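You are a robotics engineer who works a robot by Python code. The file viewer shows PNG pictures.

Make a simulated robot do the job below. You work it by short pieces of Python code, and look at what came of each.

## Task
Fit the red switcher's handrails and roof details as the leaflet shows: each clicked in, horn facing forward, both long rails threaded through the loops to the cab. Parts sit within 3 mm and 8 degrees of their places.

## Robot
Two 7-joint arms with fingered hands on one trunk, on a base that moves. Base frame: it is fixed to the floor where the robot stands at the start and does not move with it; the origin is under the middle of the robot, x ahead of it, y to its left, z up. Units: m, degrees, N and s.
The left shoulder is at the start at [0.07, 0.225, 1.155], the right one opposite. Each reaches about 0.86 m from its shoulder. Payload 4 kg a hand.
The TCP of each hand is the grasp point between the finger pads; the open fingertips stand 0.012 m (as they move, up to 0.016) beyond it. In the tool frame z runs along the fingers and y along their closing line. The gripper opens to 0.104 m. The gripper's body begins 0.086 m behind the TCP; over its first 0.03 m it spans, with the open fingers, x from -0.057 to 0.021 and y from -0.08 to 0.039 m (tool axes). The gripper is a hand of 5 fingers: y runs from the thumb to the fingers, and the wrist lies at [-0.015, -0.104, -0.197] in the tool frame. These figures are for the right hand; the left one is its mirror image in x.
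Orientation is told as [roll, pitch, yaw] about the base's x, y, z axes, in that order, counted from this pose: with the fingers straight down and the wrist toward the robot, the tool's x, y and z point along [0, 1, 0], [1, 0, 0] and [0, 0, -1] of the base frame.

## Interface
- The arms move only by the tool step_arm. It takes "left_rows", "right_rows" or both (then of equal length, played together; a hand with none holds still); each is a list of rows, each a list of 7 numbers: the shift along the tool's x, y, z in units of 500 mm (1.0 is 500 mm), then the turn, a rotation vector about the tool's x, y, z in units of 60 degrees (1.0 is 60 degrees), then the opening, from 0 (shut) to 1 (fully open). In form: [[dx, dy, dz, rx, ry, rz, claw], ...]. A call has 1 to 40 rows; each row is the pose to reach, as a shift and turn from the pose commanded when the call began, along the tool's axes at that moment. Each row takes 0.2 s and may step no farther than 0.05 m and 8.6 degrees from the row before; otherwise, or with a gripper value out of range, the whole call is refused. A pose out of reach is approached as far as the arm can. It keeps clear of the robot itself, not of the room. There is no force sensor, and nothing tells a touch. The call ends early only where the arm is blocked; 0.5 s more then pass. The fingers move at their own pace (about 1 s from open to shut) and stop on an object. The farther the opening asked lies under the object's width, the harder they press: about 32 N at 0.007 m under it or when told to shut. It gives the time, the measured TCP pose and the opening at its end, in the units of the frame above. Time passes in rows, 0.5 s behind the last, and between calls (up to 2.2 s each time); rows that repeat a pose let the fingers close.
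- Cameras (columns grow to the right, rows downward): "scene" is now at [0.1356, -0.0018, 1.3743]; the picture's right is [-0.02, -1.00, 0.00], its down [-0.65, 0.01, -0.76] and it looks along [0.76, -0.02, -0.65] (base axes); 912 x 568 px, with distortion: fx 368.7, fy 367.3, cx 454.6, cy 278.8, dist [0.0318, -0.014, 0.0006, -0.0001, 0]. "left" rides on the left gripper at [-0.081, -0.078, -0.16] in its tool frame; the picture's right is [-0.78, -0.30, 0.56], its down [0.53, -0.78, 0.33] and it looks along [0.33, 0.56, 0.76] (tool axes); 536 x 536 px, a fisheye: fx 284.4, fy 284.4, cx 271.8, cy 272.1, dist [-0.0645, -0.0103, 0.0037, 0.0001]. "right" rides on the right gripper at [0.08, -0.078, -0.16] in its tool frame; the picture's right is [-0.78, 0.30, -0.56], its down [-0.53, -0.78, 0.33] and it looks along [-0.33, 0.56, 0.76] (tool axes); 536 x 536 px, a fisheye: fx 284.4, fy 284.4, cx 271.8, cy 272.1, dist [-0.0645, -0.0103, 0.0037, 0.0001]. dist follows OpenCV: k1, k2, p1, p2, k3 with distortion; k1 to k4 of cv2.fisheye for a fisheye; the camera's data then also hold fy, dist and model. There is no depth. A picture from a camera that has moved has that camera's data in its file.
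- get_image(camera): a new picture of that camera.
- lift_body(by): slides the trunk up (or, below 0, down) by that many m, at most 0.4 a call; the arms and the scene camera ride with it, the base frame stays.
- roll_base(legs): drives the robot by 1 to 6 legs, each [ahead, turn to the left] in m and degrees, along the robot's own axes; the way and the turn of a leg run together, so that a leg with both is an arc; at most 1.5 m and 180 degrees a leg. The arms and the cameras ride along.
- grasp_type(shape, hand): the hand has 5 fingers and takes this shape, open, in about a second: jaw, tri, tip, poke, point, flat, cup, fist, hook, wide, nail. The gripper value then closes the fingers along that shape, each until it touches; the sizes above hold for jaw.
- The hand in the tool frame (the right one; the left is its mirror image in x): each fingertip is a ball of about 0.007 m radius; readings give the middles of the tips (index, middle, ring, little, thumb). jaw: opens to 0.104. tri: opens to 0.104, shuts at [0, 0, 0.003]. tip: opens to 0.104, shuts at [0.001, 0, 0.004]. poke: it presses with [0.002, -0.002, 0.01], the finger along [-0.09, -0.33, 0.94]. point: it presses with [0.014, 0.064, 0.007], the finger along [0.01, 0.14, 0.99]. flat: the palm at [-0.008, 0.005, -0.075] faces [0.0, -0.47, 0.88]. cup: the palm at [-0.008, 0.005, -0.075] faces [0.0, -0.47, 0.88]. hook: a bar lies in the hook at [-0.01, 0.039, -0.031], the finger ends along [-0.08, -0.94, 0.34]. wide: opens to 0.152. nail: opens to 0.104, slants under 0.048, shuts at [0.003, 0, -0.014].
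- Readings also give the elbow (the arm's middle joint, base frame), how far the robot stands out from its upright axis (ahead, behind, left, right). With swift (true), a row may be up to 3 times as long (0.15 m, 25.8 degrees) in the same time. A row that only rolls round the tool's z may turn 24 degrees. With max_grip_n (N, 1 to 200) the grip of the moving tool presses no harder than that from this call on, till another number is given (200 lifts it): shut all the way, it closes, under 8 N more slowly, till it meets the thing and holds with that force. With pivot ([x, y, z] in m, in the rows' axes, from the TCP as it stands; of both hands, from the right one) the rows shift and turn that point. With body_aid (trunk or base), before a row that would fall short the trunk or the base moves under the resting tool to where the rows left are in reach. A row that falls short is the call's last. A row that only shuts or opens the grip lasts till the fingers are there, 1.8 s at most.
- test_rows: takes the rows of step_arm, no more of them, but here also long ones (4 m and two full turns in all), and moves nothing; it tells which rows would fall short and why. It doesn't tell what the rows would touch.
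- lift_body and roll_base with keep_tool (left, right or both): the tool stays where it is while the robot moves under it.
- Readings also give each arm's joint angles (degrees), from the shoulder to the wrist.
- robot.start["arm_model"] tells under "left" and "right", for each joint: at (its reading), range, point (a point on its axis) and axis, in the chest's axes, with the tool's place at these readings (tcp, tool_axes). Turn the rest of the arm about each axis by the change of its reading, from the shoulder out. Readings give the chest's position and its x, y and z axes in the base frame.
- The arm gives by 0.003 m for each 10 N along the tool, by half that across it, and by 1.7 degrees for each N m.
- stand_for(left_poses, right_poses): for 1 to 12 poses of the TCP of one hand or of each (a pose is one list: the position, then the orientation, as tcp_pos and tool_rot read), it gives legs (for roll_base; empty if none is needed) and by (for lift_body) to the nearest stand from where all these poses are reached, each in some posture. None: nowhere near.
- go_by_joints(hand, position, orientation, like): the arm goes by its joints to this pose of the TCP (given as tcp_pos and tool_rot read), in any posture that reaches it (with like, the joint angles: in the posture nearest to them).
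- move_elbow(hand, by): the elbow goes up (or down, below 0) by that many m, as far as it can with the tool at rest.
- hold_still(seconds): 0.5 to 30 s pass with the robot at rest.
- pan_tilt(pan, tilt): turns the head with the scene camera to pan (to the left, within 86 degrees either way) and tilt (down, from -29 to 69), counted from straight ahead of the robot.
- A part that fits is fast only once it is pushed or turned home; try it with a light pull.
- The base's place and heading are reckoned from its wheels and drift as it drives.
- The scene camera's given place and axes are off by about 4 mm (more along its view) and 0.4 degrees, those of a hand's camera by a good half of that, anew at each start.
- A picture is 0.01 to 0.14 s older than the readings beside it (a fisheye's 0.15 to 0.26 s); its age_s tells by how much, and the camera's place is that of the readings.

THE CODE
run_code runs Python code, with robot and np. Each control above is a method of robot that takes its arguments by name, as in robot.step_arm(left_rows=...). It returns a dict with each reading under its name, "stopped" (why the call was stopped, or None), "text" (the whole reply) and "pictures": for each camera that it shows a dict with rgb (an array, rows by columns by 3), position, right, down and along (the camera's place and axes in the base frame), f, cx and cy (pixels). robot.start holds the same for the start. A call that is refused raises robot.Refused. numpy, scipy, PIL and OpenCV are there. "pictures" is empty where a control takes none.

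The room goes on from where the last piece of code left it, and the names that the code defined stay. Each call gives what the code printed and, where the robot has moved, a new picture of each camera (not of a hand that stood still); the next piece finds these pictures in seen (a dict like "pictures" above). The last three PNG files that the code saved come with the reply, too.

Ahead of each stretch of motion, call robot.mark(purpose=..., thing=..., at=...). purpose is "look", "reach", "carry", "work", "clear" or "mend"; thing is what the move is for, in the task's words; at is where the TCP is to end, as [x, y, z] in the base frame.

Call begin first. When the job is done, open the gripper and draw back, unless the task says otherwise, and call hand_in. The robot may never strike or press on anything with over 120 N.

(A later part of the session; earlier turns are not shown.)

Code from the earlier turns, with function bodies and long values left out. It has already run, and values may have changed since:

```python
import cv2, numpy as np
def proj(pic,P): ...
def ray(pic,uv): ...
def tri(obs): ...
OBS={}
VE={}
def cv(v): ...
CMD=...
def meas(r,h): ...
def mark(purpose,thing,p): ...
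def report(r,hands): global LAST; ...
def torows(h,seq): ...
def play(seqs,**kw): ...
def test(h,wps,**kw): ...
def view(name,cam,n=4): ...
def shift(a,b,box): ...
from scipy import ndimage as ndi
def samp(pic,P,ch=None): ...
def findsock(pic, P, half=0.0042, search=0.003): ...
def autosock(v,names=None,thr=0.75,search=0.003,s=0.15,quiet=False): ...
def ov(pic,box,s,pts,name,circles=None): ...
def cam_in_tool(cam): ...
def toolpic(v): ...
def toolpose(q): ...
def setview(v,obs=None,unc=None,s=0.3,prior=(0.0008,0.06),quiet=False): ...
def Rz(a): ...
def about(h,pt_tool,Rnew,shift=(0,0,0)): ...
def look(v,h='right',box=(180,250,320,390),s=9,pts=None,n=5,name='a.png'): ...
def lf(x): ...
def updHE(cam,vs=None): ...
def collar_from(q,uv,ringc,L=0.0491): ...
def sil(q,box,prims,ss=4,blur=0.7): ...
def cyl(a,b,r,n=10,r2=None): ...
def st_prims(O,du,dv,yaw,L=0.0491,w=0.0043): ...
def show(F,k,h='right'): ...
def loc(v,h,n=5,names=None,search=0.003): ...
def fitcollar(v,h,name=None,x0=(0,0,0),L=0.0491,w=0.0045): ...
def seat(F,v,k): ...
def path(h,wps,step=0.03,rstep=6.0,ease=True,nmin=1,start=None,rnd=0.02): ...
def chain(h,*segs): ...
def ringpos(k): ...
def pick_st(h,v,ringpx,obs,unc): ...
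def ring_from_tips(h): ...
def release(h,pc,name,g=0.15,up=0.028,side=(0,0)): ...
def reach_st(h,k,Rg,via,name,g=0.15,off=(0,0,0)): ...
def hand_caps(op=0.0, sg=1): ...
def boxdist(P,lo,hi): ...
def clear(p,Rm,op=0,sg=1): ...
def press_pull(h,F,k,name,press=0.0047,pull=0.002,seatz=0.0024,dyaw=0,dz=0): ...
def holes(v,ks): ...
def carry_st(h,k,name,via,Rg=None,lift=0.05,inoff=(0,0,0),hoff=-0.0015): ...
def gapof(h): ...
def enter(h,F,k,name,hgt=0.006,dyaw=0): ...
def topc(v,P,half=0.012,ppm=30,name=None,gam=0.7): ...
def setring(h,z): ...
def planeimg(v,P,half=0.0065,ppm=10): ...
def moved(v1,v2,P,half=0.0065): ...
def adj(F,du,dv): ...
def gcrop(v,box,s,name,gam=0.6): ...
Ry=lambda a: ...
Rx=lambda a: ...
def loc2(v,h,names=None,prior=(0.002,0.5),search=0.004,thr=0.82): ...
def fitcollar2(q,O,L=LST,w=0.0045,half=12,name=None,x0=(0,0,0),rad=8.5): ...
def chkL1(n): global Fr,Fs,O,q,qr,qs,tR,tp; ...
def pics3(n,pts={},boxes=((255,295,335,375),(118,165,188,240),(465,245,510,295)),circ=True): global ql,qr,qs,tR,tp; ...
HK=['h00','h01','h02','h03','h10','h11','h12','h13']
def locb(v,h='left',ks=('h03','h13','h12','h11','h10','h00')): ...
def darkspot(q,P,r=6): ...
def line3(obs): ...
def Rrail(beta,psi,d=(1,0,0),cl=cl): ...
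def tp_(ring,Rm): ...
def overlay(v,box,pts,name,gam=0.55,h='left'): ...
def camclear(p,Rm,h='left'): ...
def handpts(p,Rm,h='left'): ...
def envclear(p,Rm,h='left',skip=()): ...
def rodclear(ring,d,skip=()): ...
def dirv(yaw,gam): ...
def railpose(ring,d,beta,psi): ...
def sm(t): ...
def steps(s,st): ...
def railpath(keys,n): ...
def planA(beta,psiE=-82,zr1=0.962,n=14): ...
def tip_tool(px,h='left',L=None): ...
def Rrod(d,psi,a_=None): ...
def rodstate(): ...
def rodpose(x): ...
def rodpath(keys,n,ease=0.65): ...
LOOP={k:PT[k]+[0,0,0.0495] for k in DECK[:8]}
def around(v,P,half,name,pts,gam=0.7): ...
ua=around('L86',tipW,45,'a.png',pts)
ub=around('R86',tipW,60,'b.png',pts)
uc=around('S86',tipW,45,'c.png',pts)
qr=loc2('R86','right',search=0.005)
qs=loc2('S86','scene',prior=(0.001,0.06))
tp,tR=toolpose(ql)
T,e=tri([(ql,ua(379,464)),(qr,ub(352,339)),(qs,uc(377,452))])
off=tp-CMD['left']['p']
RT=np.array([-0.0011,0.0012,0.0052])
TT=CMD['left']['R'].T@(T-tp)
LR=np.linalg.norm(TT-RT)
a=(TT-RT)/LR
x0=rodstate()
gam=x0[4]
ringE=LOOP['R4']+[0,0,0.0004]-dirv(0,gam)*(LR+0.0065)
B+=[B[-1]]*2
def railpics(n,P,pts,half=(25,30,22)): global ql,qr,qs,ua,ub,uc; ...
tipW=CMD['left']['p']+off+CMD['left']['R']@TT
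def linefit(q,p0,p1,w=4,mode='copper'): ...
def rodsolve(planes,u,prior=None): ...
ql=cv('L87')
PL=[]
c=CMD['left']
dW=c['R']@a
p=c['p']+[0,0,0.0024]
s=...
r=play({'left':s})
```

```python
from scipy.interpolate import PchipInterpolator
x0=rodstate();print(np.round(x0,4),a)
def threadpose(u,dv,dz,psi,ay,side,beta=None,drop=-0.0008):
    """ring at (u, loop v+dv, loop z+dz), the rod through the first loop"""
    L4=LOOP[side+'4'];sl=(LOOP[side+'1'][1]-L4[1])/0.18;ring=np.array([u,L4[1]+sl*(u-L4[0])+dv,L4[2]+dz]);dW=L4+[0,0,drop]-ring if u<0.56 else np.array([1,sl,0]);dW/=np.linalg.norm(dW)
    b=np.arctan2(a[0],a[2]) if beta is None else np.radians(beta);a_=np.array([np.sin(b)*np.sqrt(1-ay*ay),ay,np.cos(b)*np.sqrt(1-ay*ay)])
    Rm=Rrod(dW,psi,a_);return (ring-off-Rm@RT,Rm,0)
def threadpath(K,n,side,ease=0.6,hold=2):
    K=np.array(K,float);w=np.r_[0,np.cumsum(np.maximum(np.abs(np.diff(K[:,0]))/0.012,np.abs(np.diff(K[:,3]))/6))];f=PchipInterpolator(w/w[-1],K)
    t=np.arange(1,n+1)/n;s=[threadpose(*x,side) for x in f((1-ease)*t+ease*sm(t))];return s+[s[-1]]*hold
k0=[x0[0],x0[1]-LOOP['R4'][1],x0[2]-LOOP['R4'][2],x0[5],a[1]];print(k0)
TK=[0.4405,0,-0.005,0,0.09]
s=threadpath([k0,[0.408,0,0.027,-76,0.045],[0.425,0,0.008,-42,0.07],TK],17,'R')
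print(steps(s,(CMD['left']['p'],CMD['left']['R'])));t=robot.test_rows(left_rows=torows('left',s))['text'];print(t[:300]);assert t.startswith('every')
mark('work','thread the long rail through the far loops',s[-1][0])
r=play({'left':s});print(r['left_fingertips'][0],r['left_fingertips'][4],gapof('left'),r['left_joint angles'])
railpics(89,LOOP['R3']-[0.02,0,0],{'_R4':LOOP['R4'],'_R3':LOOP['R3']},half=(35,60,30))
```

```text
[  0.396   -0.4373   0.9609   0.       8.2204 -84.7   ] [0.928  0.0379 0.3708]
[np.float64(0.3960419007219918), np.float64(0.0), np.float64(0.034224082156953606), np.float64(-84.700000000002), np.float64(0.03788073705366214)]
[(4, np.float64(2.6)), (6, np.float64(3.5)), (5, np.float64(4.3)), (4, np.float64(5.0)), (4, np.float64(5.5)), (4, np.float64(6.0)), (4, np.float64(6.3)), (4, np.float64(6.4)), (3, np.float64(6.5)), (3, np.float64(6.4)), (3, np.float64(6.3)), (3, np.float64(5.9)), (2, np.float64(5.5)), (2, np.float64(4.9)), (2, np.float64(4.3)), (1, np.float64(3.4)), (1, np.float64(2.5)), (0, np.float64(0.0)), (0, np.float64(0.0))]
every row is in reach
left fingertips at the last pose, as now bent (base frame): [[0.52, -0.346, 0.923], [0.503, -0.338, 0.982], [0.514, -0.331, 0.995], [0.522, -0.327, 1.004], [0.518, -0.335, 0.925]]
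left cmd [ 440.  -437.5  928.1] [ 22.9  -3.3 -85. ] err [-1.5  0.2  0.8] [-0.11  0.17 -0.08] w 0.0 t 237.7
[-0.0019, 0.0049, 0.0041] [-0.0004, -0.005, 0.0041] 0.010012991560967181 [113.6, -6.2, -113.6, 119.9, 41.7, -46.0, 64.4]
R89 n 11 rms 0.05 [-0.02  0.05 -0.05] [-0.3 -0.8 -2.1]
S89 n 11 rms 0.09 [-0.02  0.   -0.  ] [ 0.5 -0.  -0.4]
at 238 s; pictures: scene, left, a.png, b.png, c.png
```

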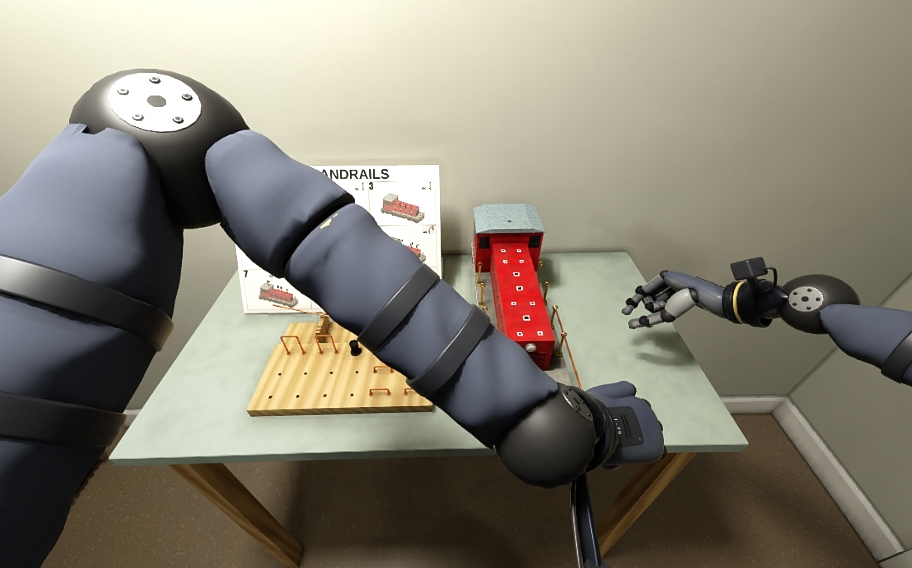

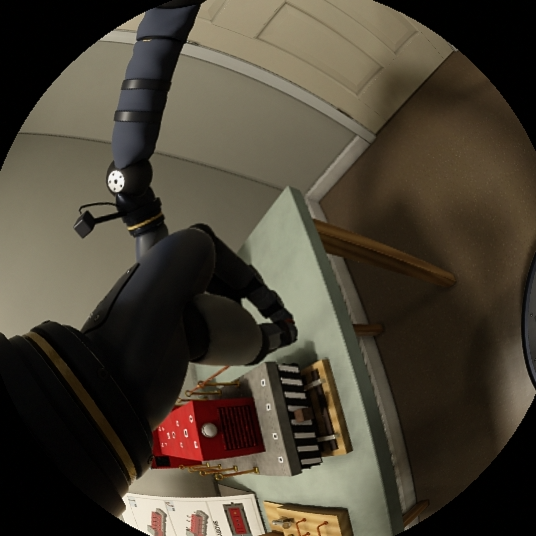

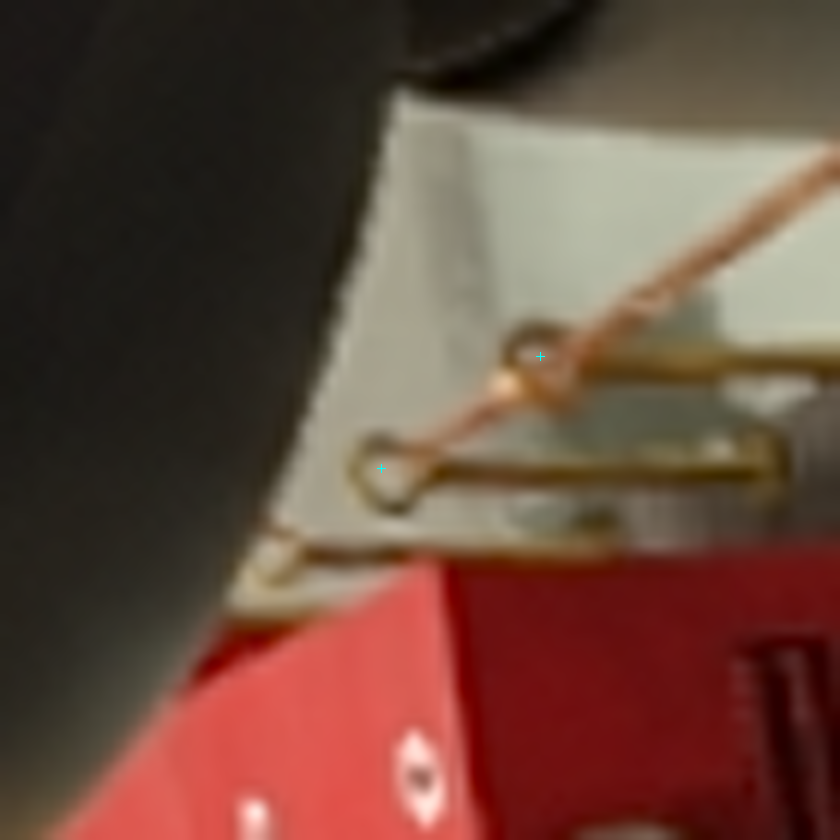

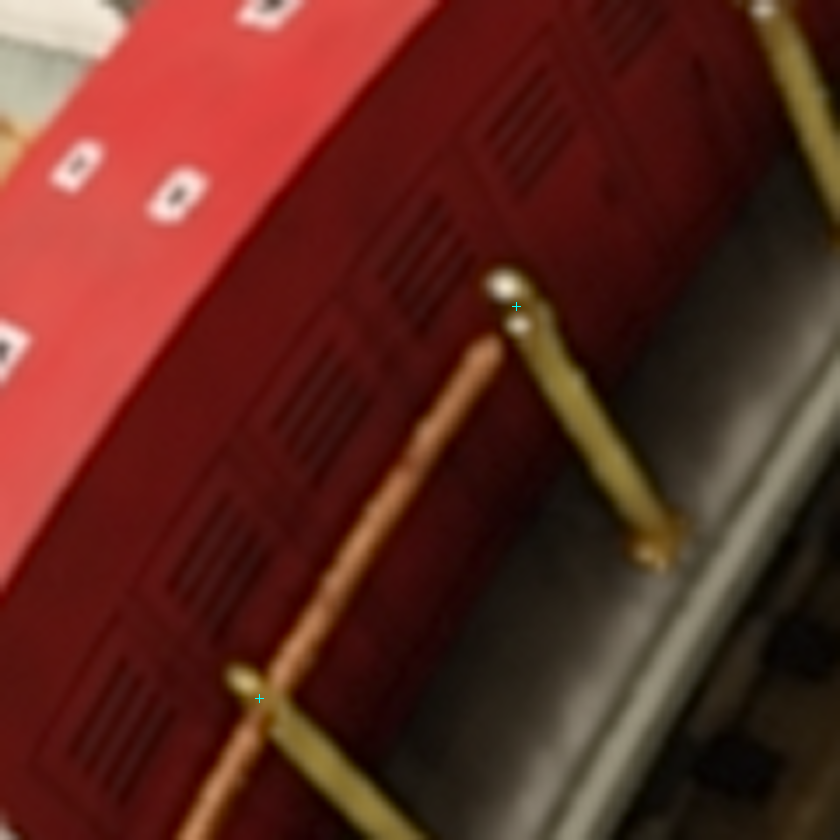

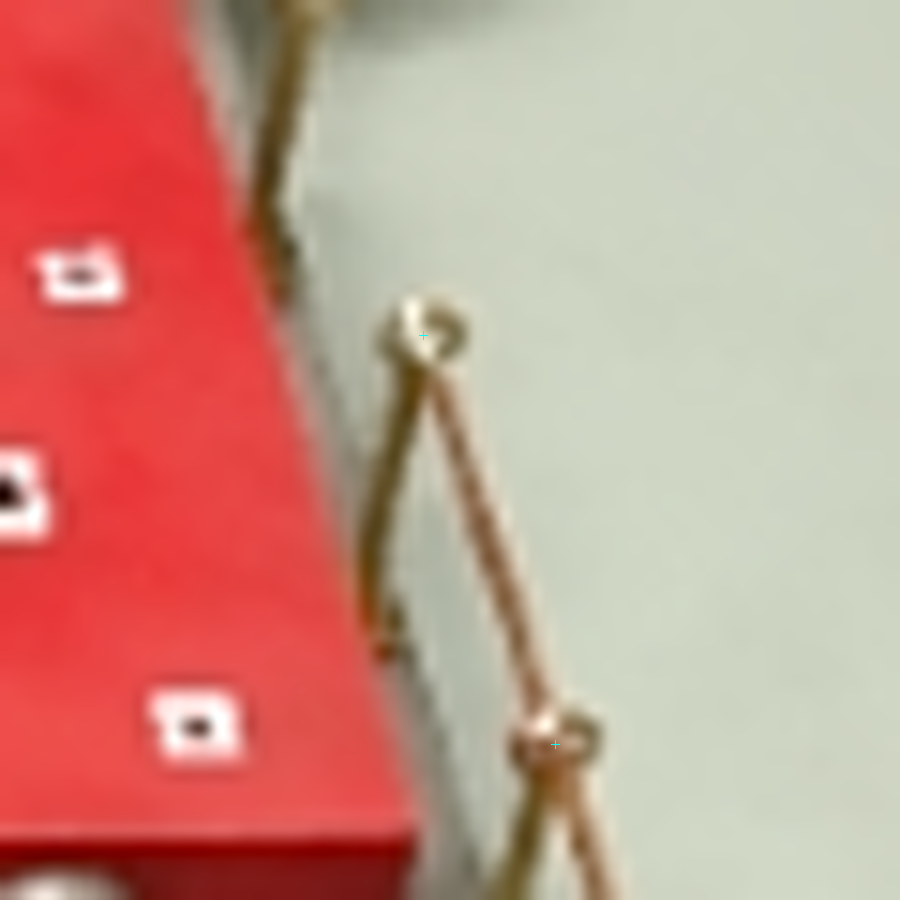

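```python
def rodfit(side,u0,u1,cams,guess=(0.0005,-0.001)):
    L4=LOOP[side+'4'];PL=[]
    for q,w in cams:
        p0,p1=[proj(q,[u,L4[1]+guess[0],L4[2]+guess[1]])[0] for u in(u0,u1)]
        N,e=linefit(q,p0,p1,w);PL.append((N,q['position'],1))
    out={k:((rodsolve(PL,LOOP[side+k][0])[0]-LOOP[side+k])*1000)[1:].round(1) for k in'4321'};ur_=(CMD['left']['p']+off+CMD['left']['R']@RT)[0]
    out['ring']=((rodsolve(PL,ur_)[0]-L4)*1000)[1:].round(1);print(out);return PL
PL=rodfit('R',0.622,0.660,[(qr,5),(qs,3)]);PL=rodfit('R',0.545,0.604,[(qr,6),(qs,3)],guess=(0.0005,-0.002))
print('tip u',tri([(qr,ub(492,336)),(qs,uc(428,372))])[0]*1000)
ql=loc2('L89','left',names=['g4a','g4b','bell','e1','e2','e3','e4','g3a','g3b']);tp,tR=toolpose(ql);print('tool-cmd',(tp-CMD['left']['p'])*1000,'ring',(tp+tR@RT-LOOP['R4'])*1000)
```

```text
{'4': array([-0.1, -1.2]), '3': array([ 0.1, -0.4]), '2': array([0.3, 0.3]), '1': array([0.5, 1.1]), 'ring': array([-0.3, -3.5])}
{'4': array([ 0.2, -0.6]), '3': array([1.1, 2. ]), '2': array([2. , 4.5]), '1': array([2.9, 7.1]), 'ring': array([-2. , -8.1])}
tip u [ 668.5002 -436.7869  926.2197]
L89 n 4 rms 0.02 [0.08 0.08 0.14] [ 0.3 -0.2 -0.2]
tool-cmd [ 0.2841  2.6206 -0.0019] ring [-172.1983    1.0455   -3.7338]
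at 238 s; pictures: none, as the robot has not moved
```

```python
c=CMD['left'];p0=c['p'].copy();Rg=c['R']
xs=[0.002,0.005,0.009,0.018,0.031,0.044,0.054,0.060,0.064,0.069,0.078,0.091,0.104,0.113,0.118,0.119,0.119]
s=[(p0+[x,-0.004*x,min(0.015*x,0.0014+0.004*x)],Rg,0) for x in xs]
mark('work','thread the long rail through the far loops',s[-1][0])
r=play({'left':s});print(r['left_fingertips'][0],r['left_fingertips'][4],gapof('left'),r['left_joint angles'])
railpics(90,LOOP['R2'],{'_'+k:LOOP[k] for k in('R4','R3','R2','R1')},half=(35,75,40))
PL=rodfit('R',0.742,0.780,[(qr,4),(qs,2.5)]);PL=rodfit('R',0.682,0.724,[(qr,4),(qs,2.5)])
```

```text
left cmd [ 559.  -437.9  929.9] [ 22.9  -3.3 -85. ] err [0.  1.3 1.3] [-0.11  0.17  0.02] w 0.0 t 241.4
[-0.0019, 0.0063, 0.004] [0.0001, -0.0032, 0.0027] 0.009794896630388706 [106.9, 1.2, -113.8, 102.2, 55.5, -33.9, 35.6]
R90 n 7 rms 0.04 [-0.04  0.09 -0.16] [-0.2 -0.1 -1.1]
S90 n 6 rms 0.08 [ 0.01 -0.   -0.01] [-0.2  0.1  0.2]
{'4': array([-4.4, -0.3]), '3': array([-2. , -0.6]), '2': array([ 0.4, -0.9]), '1': array([ 2.9, -1.3]), 'ring': array([-6.5,  0. ])}
{'4': array([-0.6,  0.1]), '3': array([-0.6,  0.2]), '2': array([-0.6,  0.3]), '1': array([-0.6,  0.4]), 'ring': array([-0.6, -0. ])}
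at 241 s; pictures: scene, left, a.png, b.png, c.png
```

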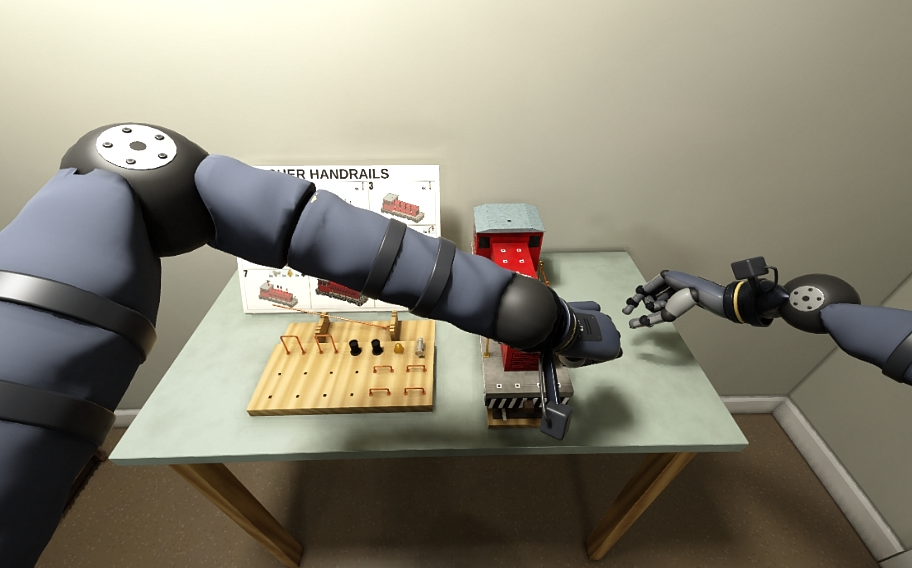

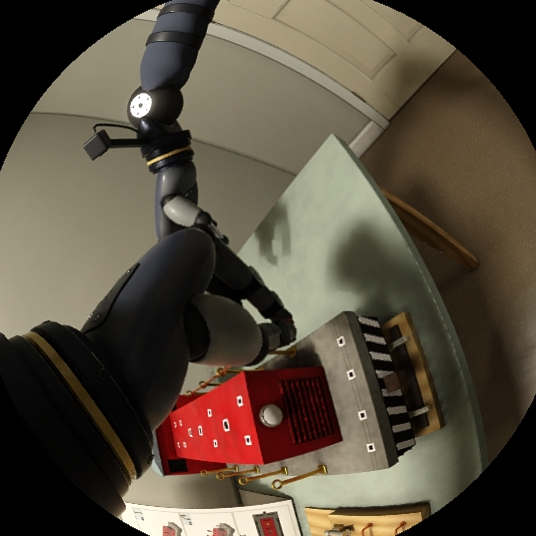

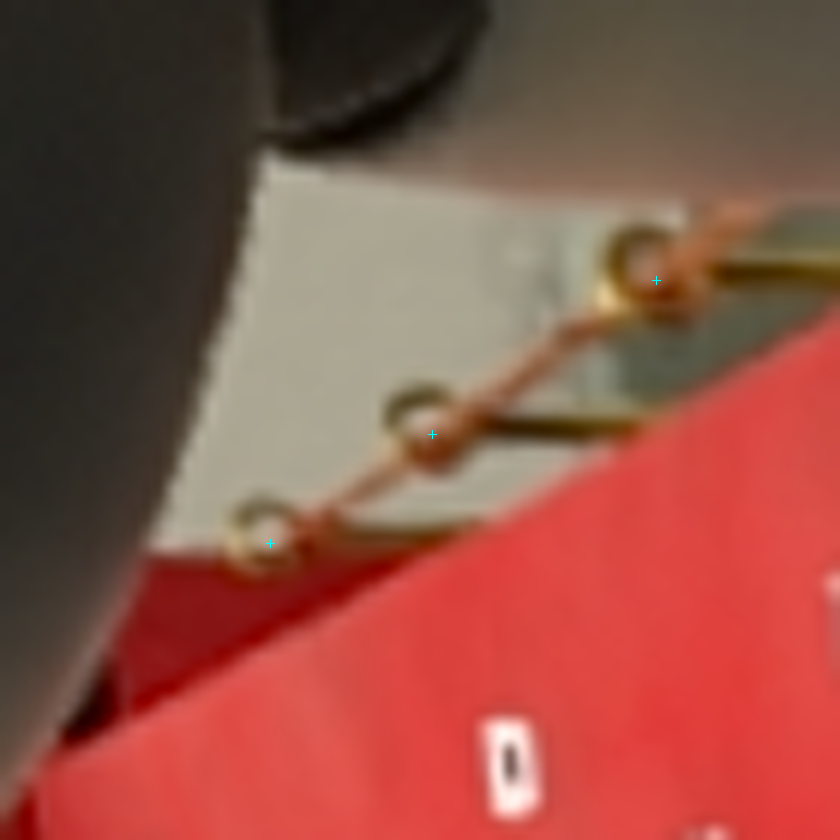

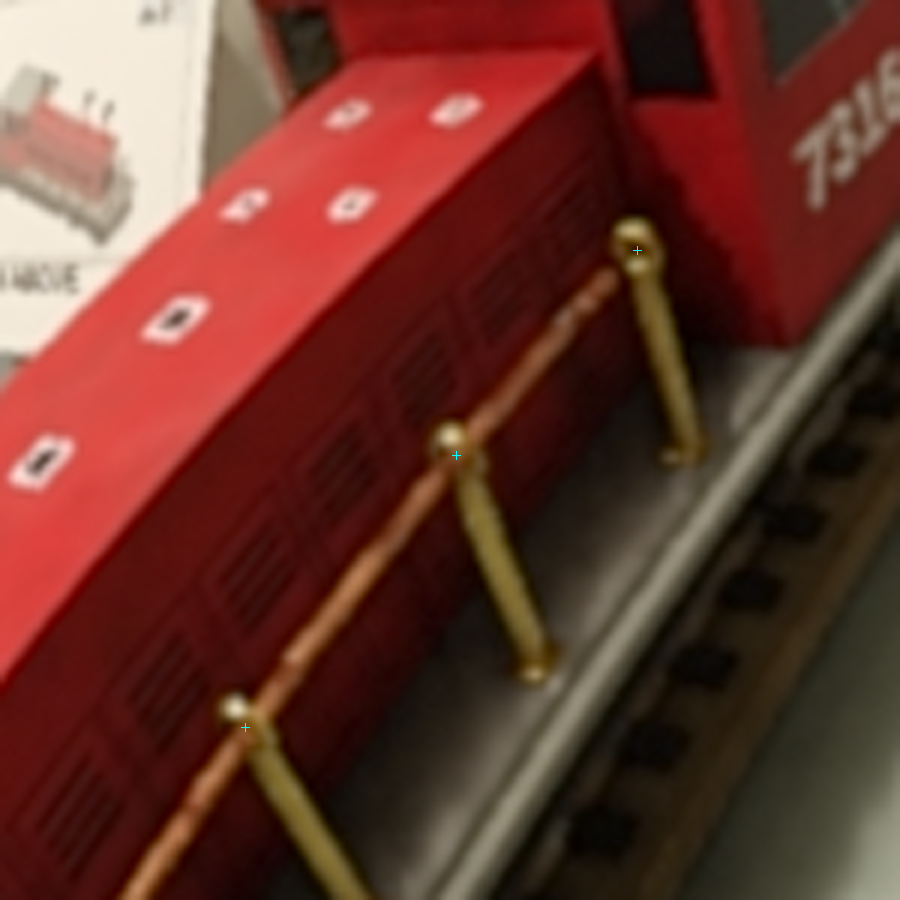

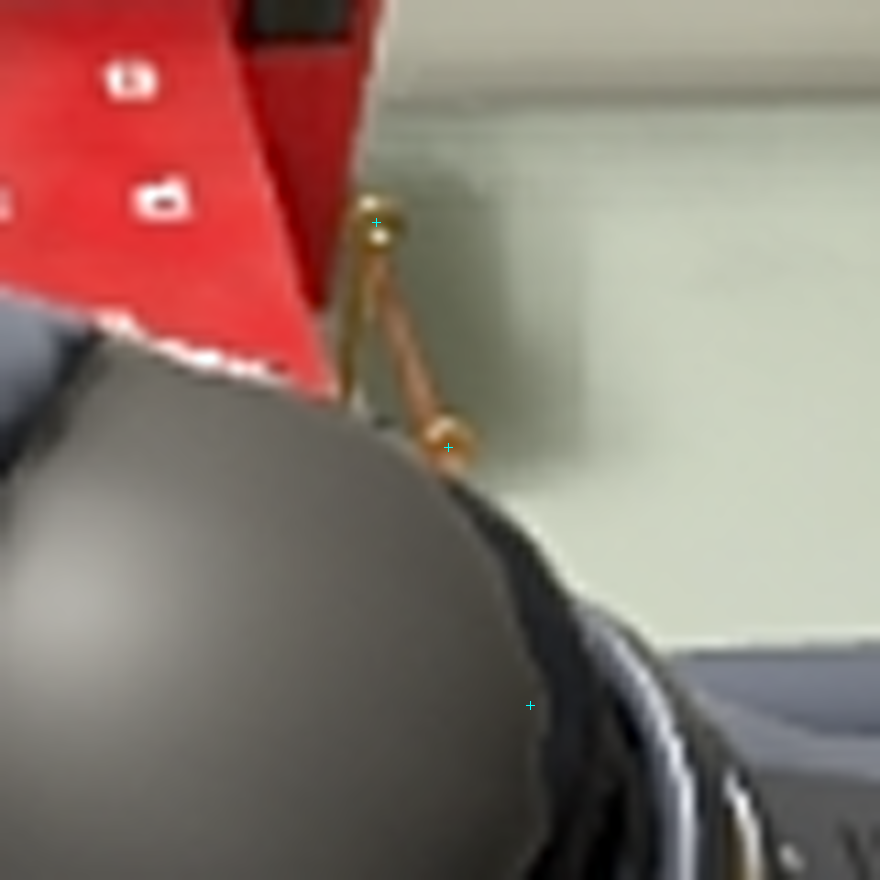

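```python
def on_rod(q,px,side,dz=-0.0008):
    dr=ray(q,px)[0];L4=LOOP[side+'4'];e=(LOOP[side+'1']-L4);e/=np.linalg.norm(e);o=L4+[0,0,dz]
    t=np.linalg.lstsq(np.c_[dr,-e],o-q['position'],rcond=None)[0];return o+e*t[1]
print('tip',on_rod(qr,ub(615,272),'R')*1000)
ql=loc2('L90','left',names=['g4a','g4b','bell','e1','e2','e3','e4','g3a','g3b','st2']);tp,tR=toolpose(ql);off=tp-CMD['left']['p'];ringW=tp+tR@RT;print('tool-cmd',off*1000,'ring',(ringW-LOOP['R4'])*1000)
ur0=ringW[0];dv0=ringW[1]-LOOP['R4'][1];dz0=ringW[2]-LOOP['R4'][2]
s=[threadpose(ur0+x,dv0,dz0+0.0003*min(1,x/0.003),ps,0.09,'R') for x,ps in((0.002,0),(0.005,0),(0.008,0.5),(0.011,2.5),(0.014,6.5),(0.017,12),(0.020,18),(0.024,24),(0.029,29),(0.034,32),(0.038,33),(0.0392,33),(0.0392,33),(0.0392,33))]
print(steps(s,(CMD['left']['p'],CMD['left']['R'])));print([clear(p,Rm,0,-1)['hood'] for p,Rm,g in s]);t=robot.test_rows(left_rows=torows('left',s))['text'];print(t[:200])
```

```text
tip [ 786.3212 -437.6591  925.8648]
L90 n 10 rms 0.05 [-0.08  0.    0.1 ] [-1.7  0.6 -0.2]
tool-cmd [-1.7086  2.5168  1.1142] ring [-55.1808   0.4697  -0.8315]
[(2, np.float64(1.4)), (3, np.float64(0.0)), (3, np.float64(0.5)), (3, np.float64(2.0)), (3, np.float64(4.0)), (3, np.float64(5.5)), (3, np.float64(6.0)), (4, np.float64(6.0)), (5, np.float64(5.0)), (5, np.float64(3.0)), (4, np.float64(1.0)), (1, np.float64(0.0)), (0, np.float64(0.0)), (0, np.float64(0.0))]
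[17.5, 14.7, 12.0, 9.4, 7.3, 5.8, 5.2, 5.6, 7.0, 8.6, 9.1, 9.1, 9.1, 9.1]
every row is in reach
left fingertips at the last pose, as now bent (base frame): [[0.675, -0.315, 0.924], [0.666, -0.338, 0.977], [0.679, -0.34, 0.991], [0.689, -0.341, 1.0], [0.674, -0.307, 0.93]]
at 241 s; pictures: scene
```

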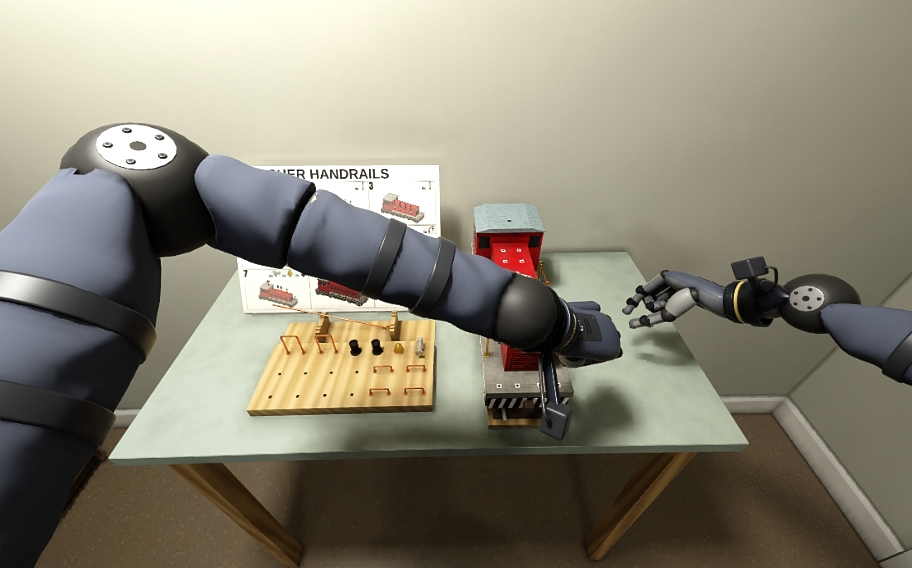

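```python
mark('work','thread the long rail through the far loops to the cab',s[-1][0])
r=play({'left':s});print(r['left_fingertips'][0],r['left_fingertips'][4],gapof('left'),r['left_joint angles'])
ql=loc2('L91','left',names=['g4a','g4b','bell','e1','e2','e3','e4','g3a','g3b','st2']);tp,tR=toolpose(ql);ringW=tp+tR@RT;print('tool-cmd',(tp-CMD['left']['p'])*1000,'ring',(ringW-LOOP['R4'])*1000)
qr=loc2('R91','right');qs=loc2('S91','scene',prior=(0.001,0.06))
wall=np.array([0.8297,LOOP['R1'][1]-0.0001,LOOP['R1'][2]-0.0008]);pts={'_R1':LOOP['R1'],'_w':wall,'_c':[0.8297,-0.4415,0.8772],'_c2':[0.8297,-0.4415,0.95],'_h':[0.8297,-0.4125,0.9512],'_h2':[0.8297,-0.4125,0.8772]}
ub=around('R91',wall,45,'a.png',pts,0.55);ua=around('L91',wall,30,'b.png',pts,0.6);gcrop('R91',(0,0,536,536),2,'c.png',0.7)
```

```text
left cmd [ 598.3 -440.9  930.1] [ 24.7  29.7 -84.2] err [-1.7  2.1  0.5] [-0.2   0.18  0.09] w 0.0 t 244.6
[-0.0013, 0.005, 0.004] [-0.0008, -0.0047, 0.0021] 0.009896969233053117 [99.0, -16.3, -102.6, 70.0, 82.9, -70.1, -8.2]
L91 n 10 rms 0.05 [-0.04 -0.02  0.12] [-0.9 -1.7 -1. ]
tool-cmd [-1.931   1.1945  1.6496] ring [-16.2151  -0.8327  -0.003 ]
R91 n 2 rms 0.02 [-0.15  0.13 -0.12] [-0.5 -0.5 -0.5]
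S91 n 10 rms 0.06 [-0.    0.01  0.01] [-0.2  0.2  0.3]
at 245 s; pictures: scene, left, a.png, b.png, c.png
```

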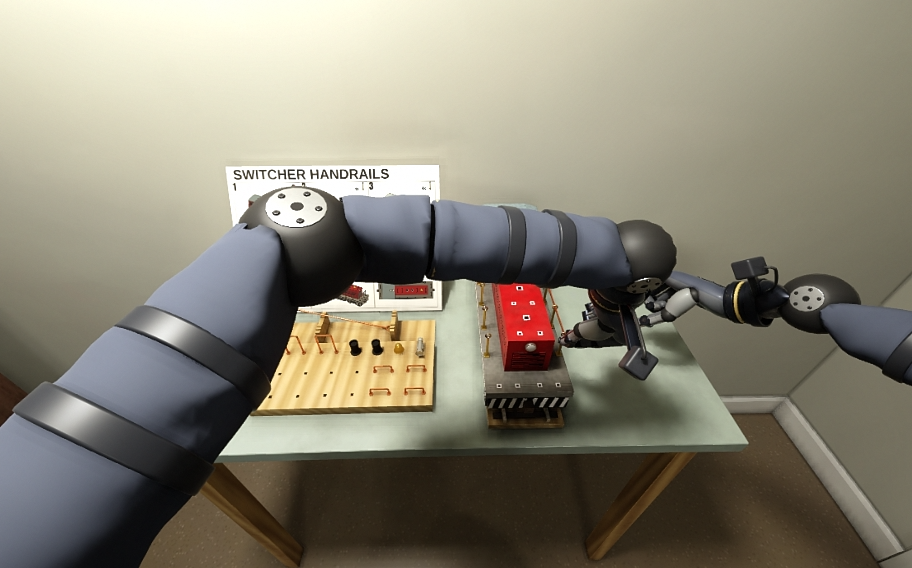

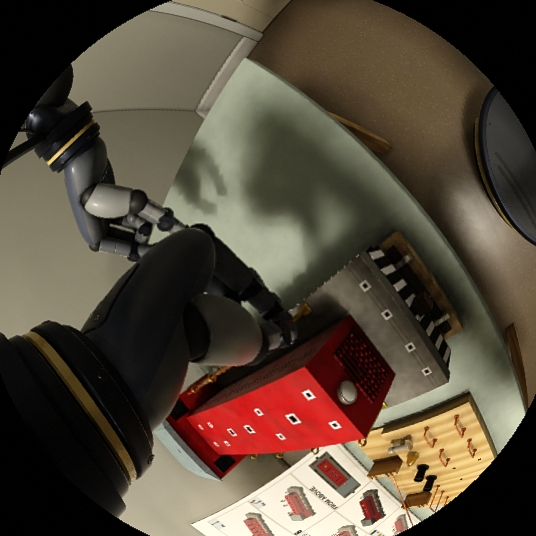

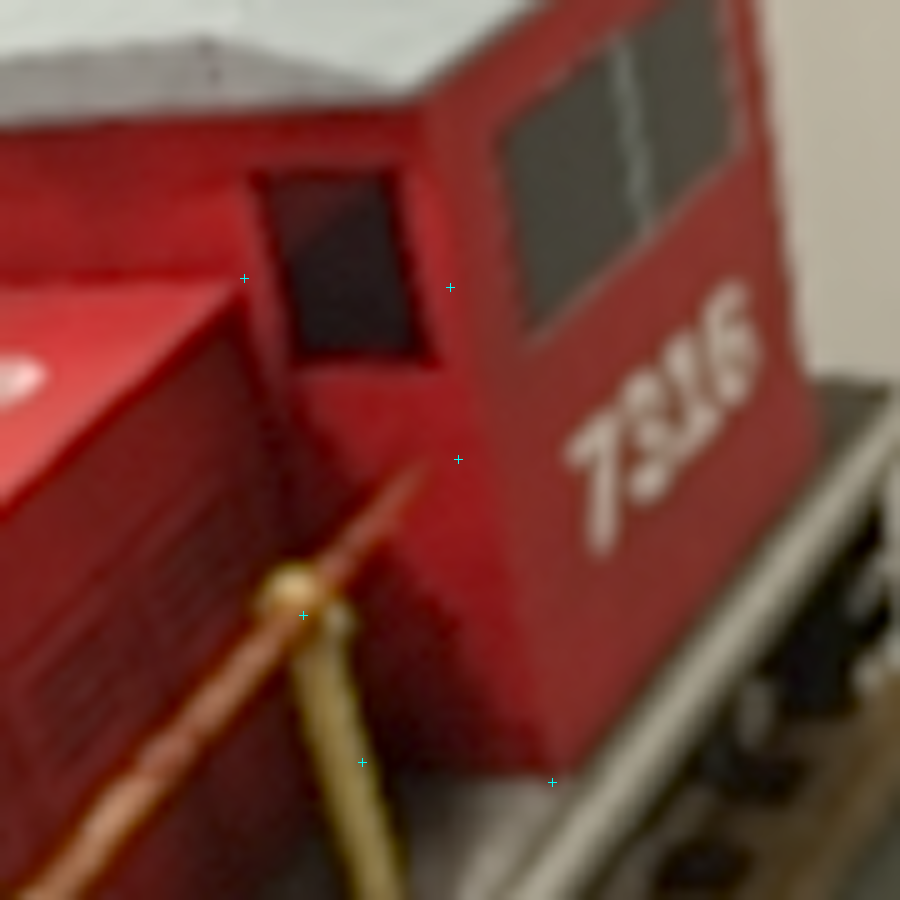

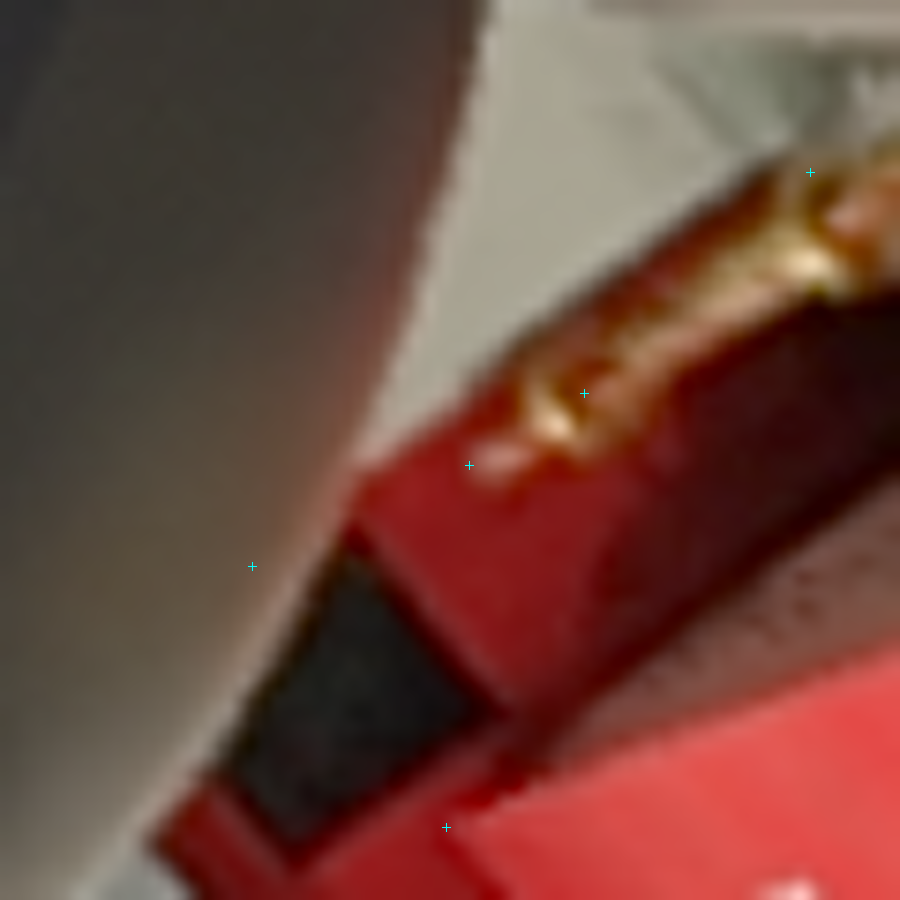

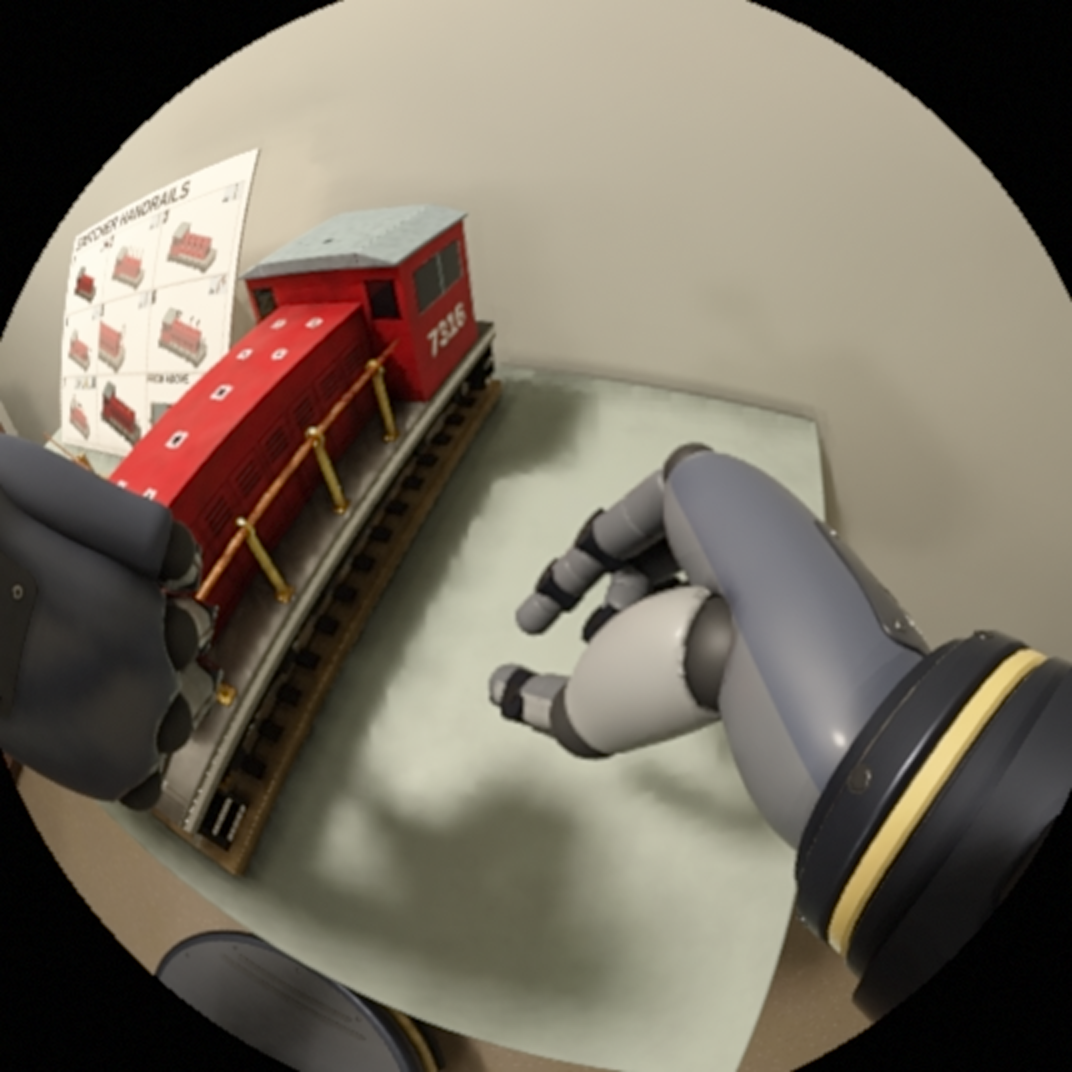

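```python
VE['R91']=VE['R89'];c=CMD['left'];p0=c['p'].copy();Rg=c['R']
s=[(p0+[x,0.0005,-0.001*min(1,x/0.003)],Rg,0) for x in(0.0018,0.0036,0.005,0.006,0.006,0.006)]
print(clear(s[-1][0],Rg,0.012,-1))
mark('work','push the far long rail to the cab',s[-1][0])
r=play({'left':s});print(r['left_fingertips'][0],r['left_fingertips'][4],gapof('left'))
ql=loc2('L92','left',names=['g4a','g4b','bell','e1','e2','e3','e4','g3a','g3b','st2']);tp,tR=toolpose(ql);ringW=tp+tR@RT;print('tool-cmd',(tp-CMD['left']['p'])*1000,'ring',(ringW-LOOP['R4'])*1000)
view('R92','right',10);VE['R92']=VE['R89']
ub=around('R92',wall,30,'a.png',pts,0.55);ub=around('R91',wall,30,'b.png',pts,0.55)
```

```text
{'cab': 217.9, 'roof': 217.2, 'roof2': 218.8, 'hood': 8.4}
left cmd [ 604.3 -440.4  929.1] [ 24.7  29.7 -84.2] err [-3.9  0.   1.6] [-0.2   0.18 -0.01] w 0.0 t 246.0
[-0.002, 0.0046, 0.0035] [-0.0012, -0.0053, 0.0044] 0.009972963451251588
L92 n 10 rms 0.04 [-0.01 -0.03  0.08] [-0.9 -0.9 -1.9]
tool-cmd [-3.5589  0.5363  1.7546] ring [-11.8534  -0.9928  -0.9006]
at 246 s; pictures: scene, left, a.png, b.png
```

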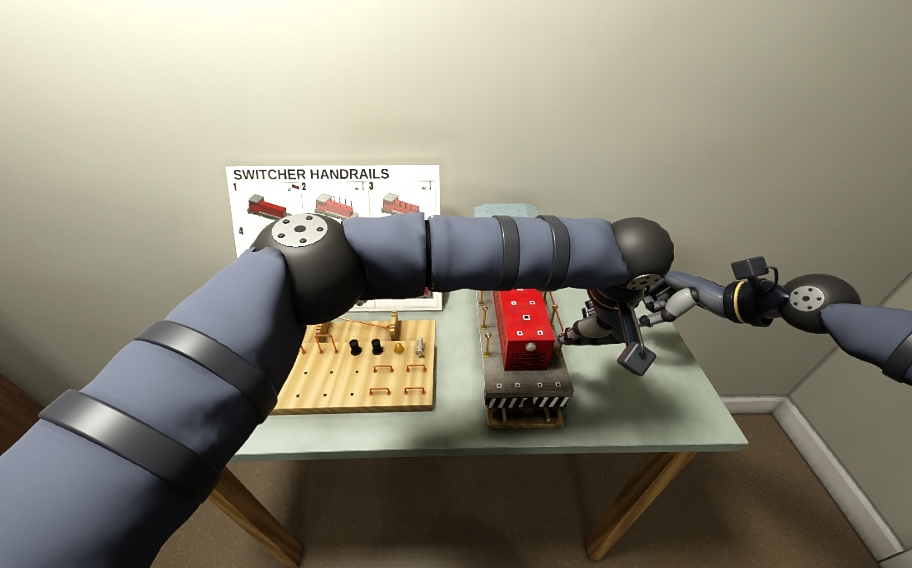

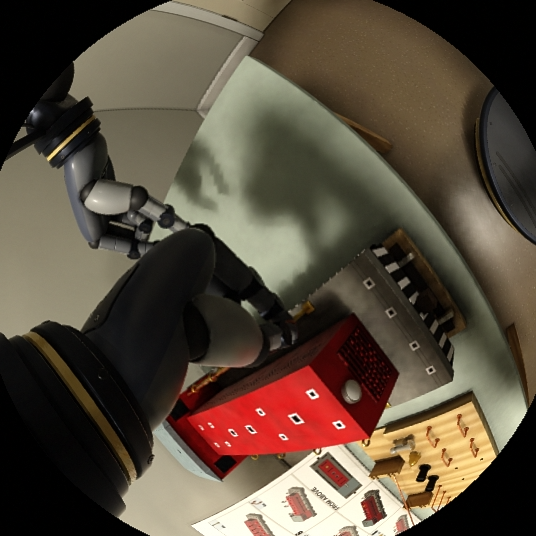

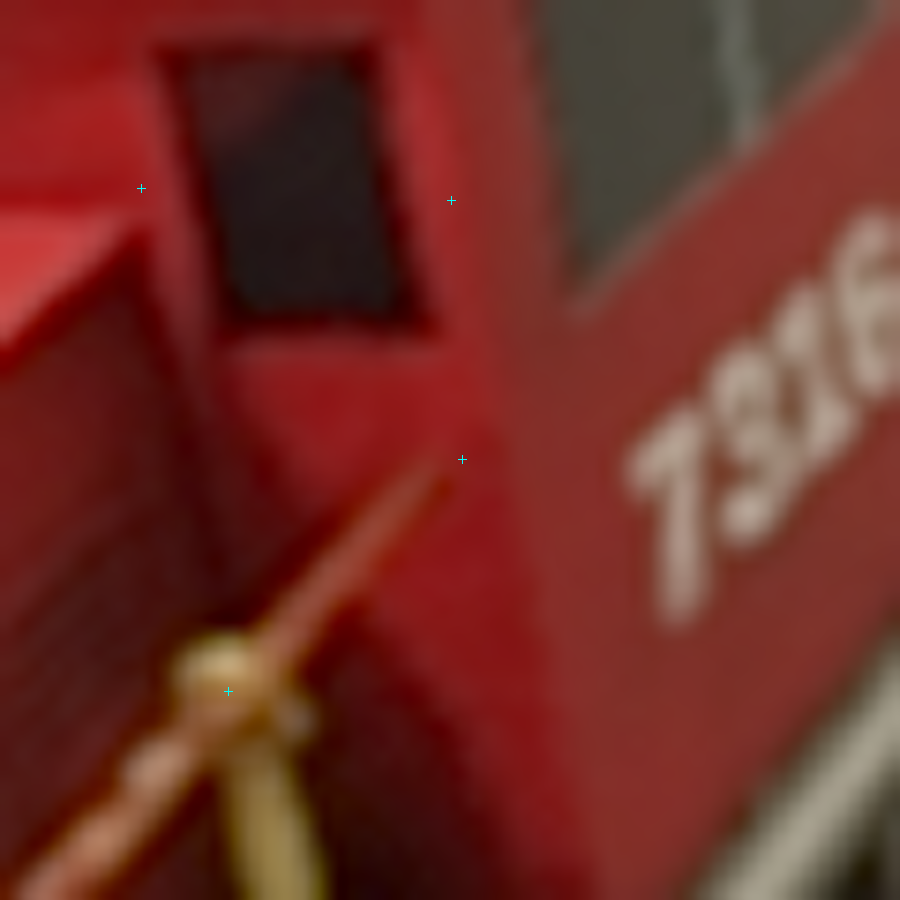

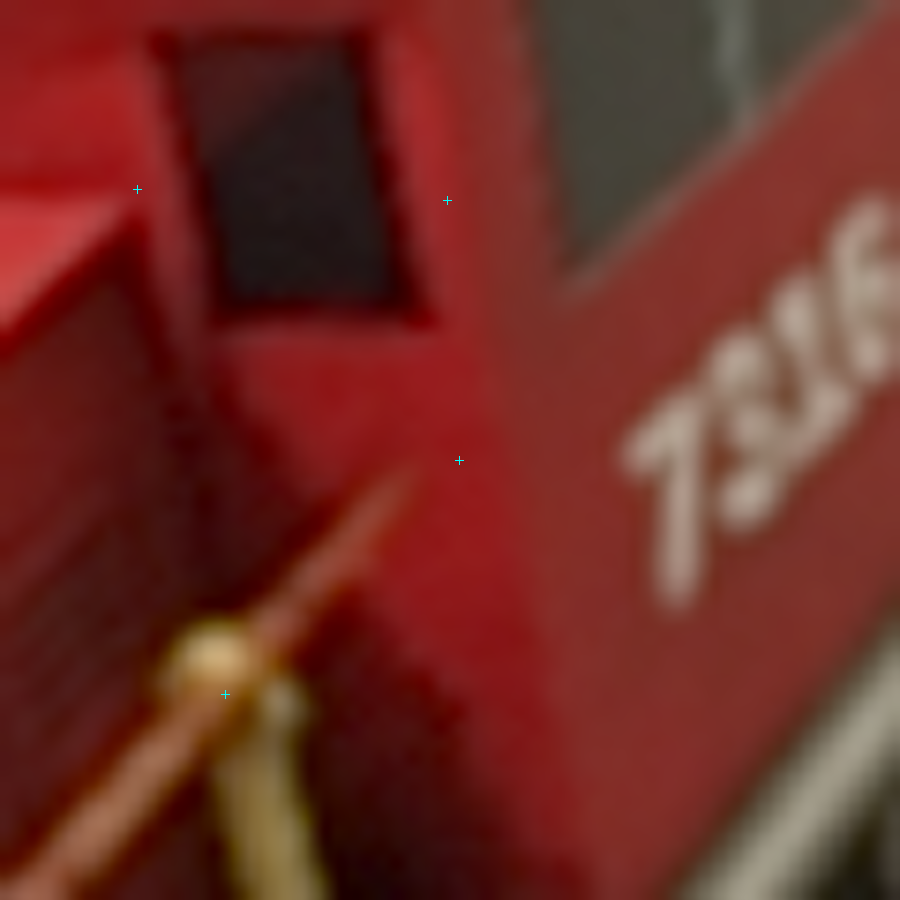

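```python
view('S85b','scene',1)
q85=cv('L85');holes('L85',HK)
gcrop('L85',(205,375,345,515),7,'a.png',0.7);gcrop('S86',(265,295,420,350),7,'b.png',0.7);gcrop('L80',(285,290,345,350),15,'c.png',0.55)
```

```text
h00 [ 4.4  -3.27] h01 [-3.06  1.58] h02 [ 1.83 -2.63] h03 [ 2.1  -2.66] h10 [ 3.89 -1.81] h11 [1.52 5.28] h12 [ 1.13 -2.9 ] h13 [ 1.19 -2.91]
at 246 s; pictures: a.png, b.png, c.png
```

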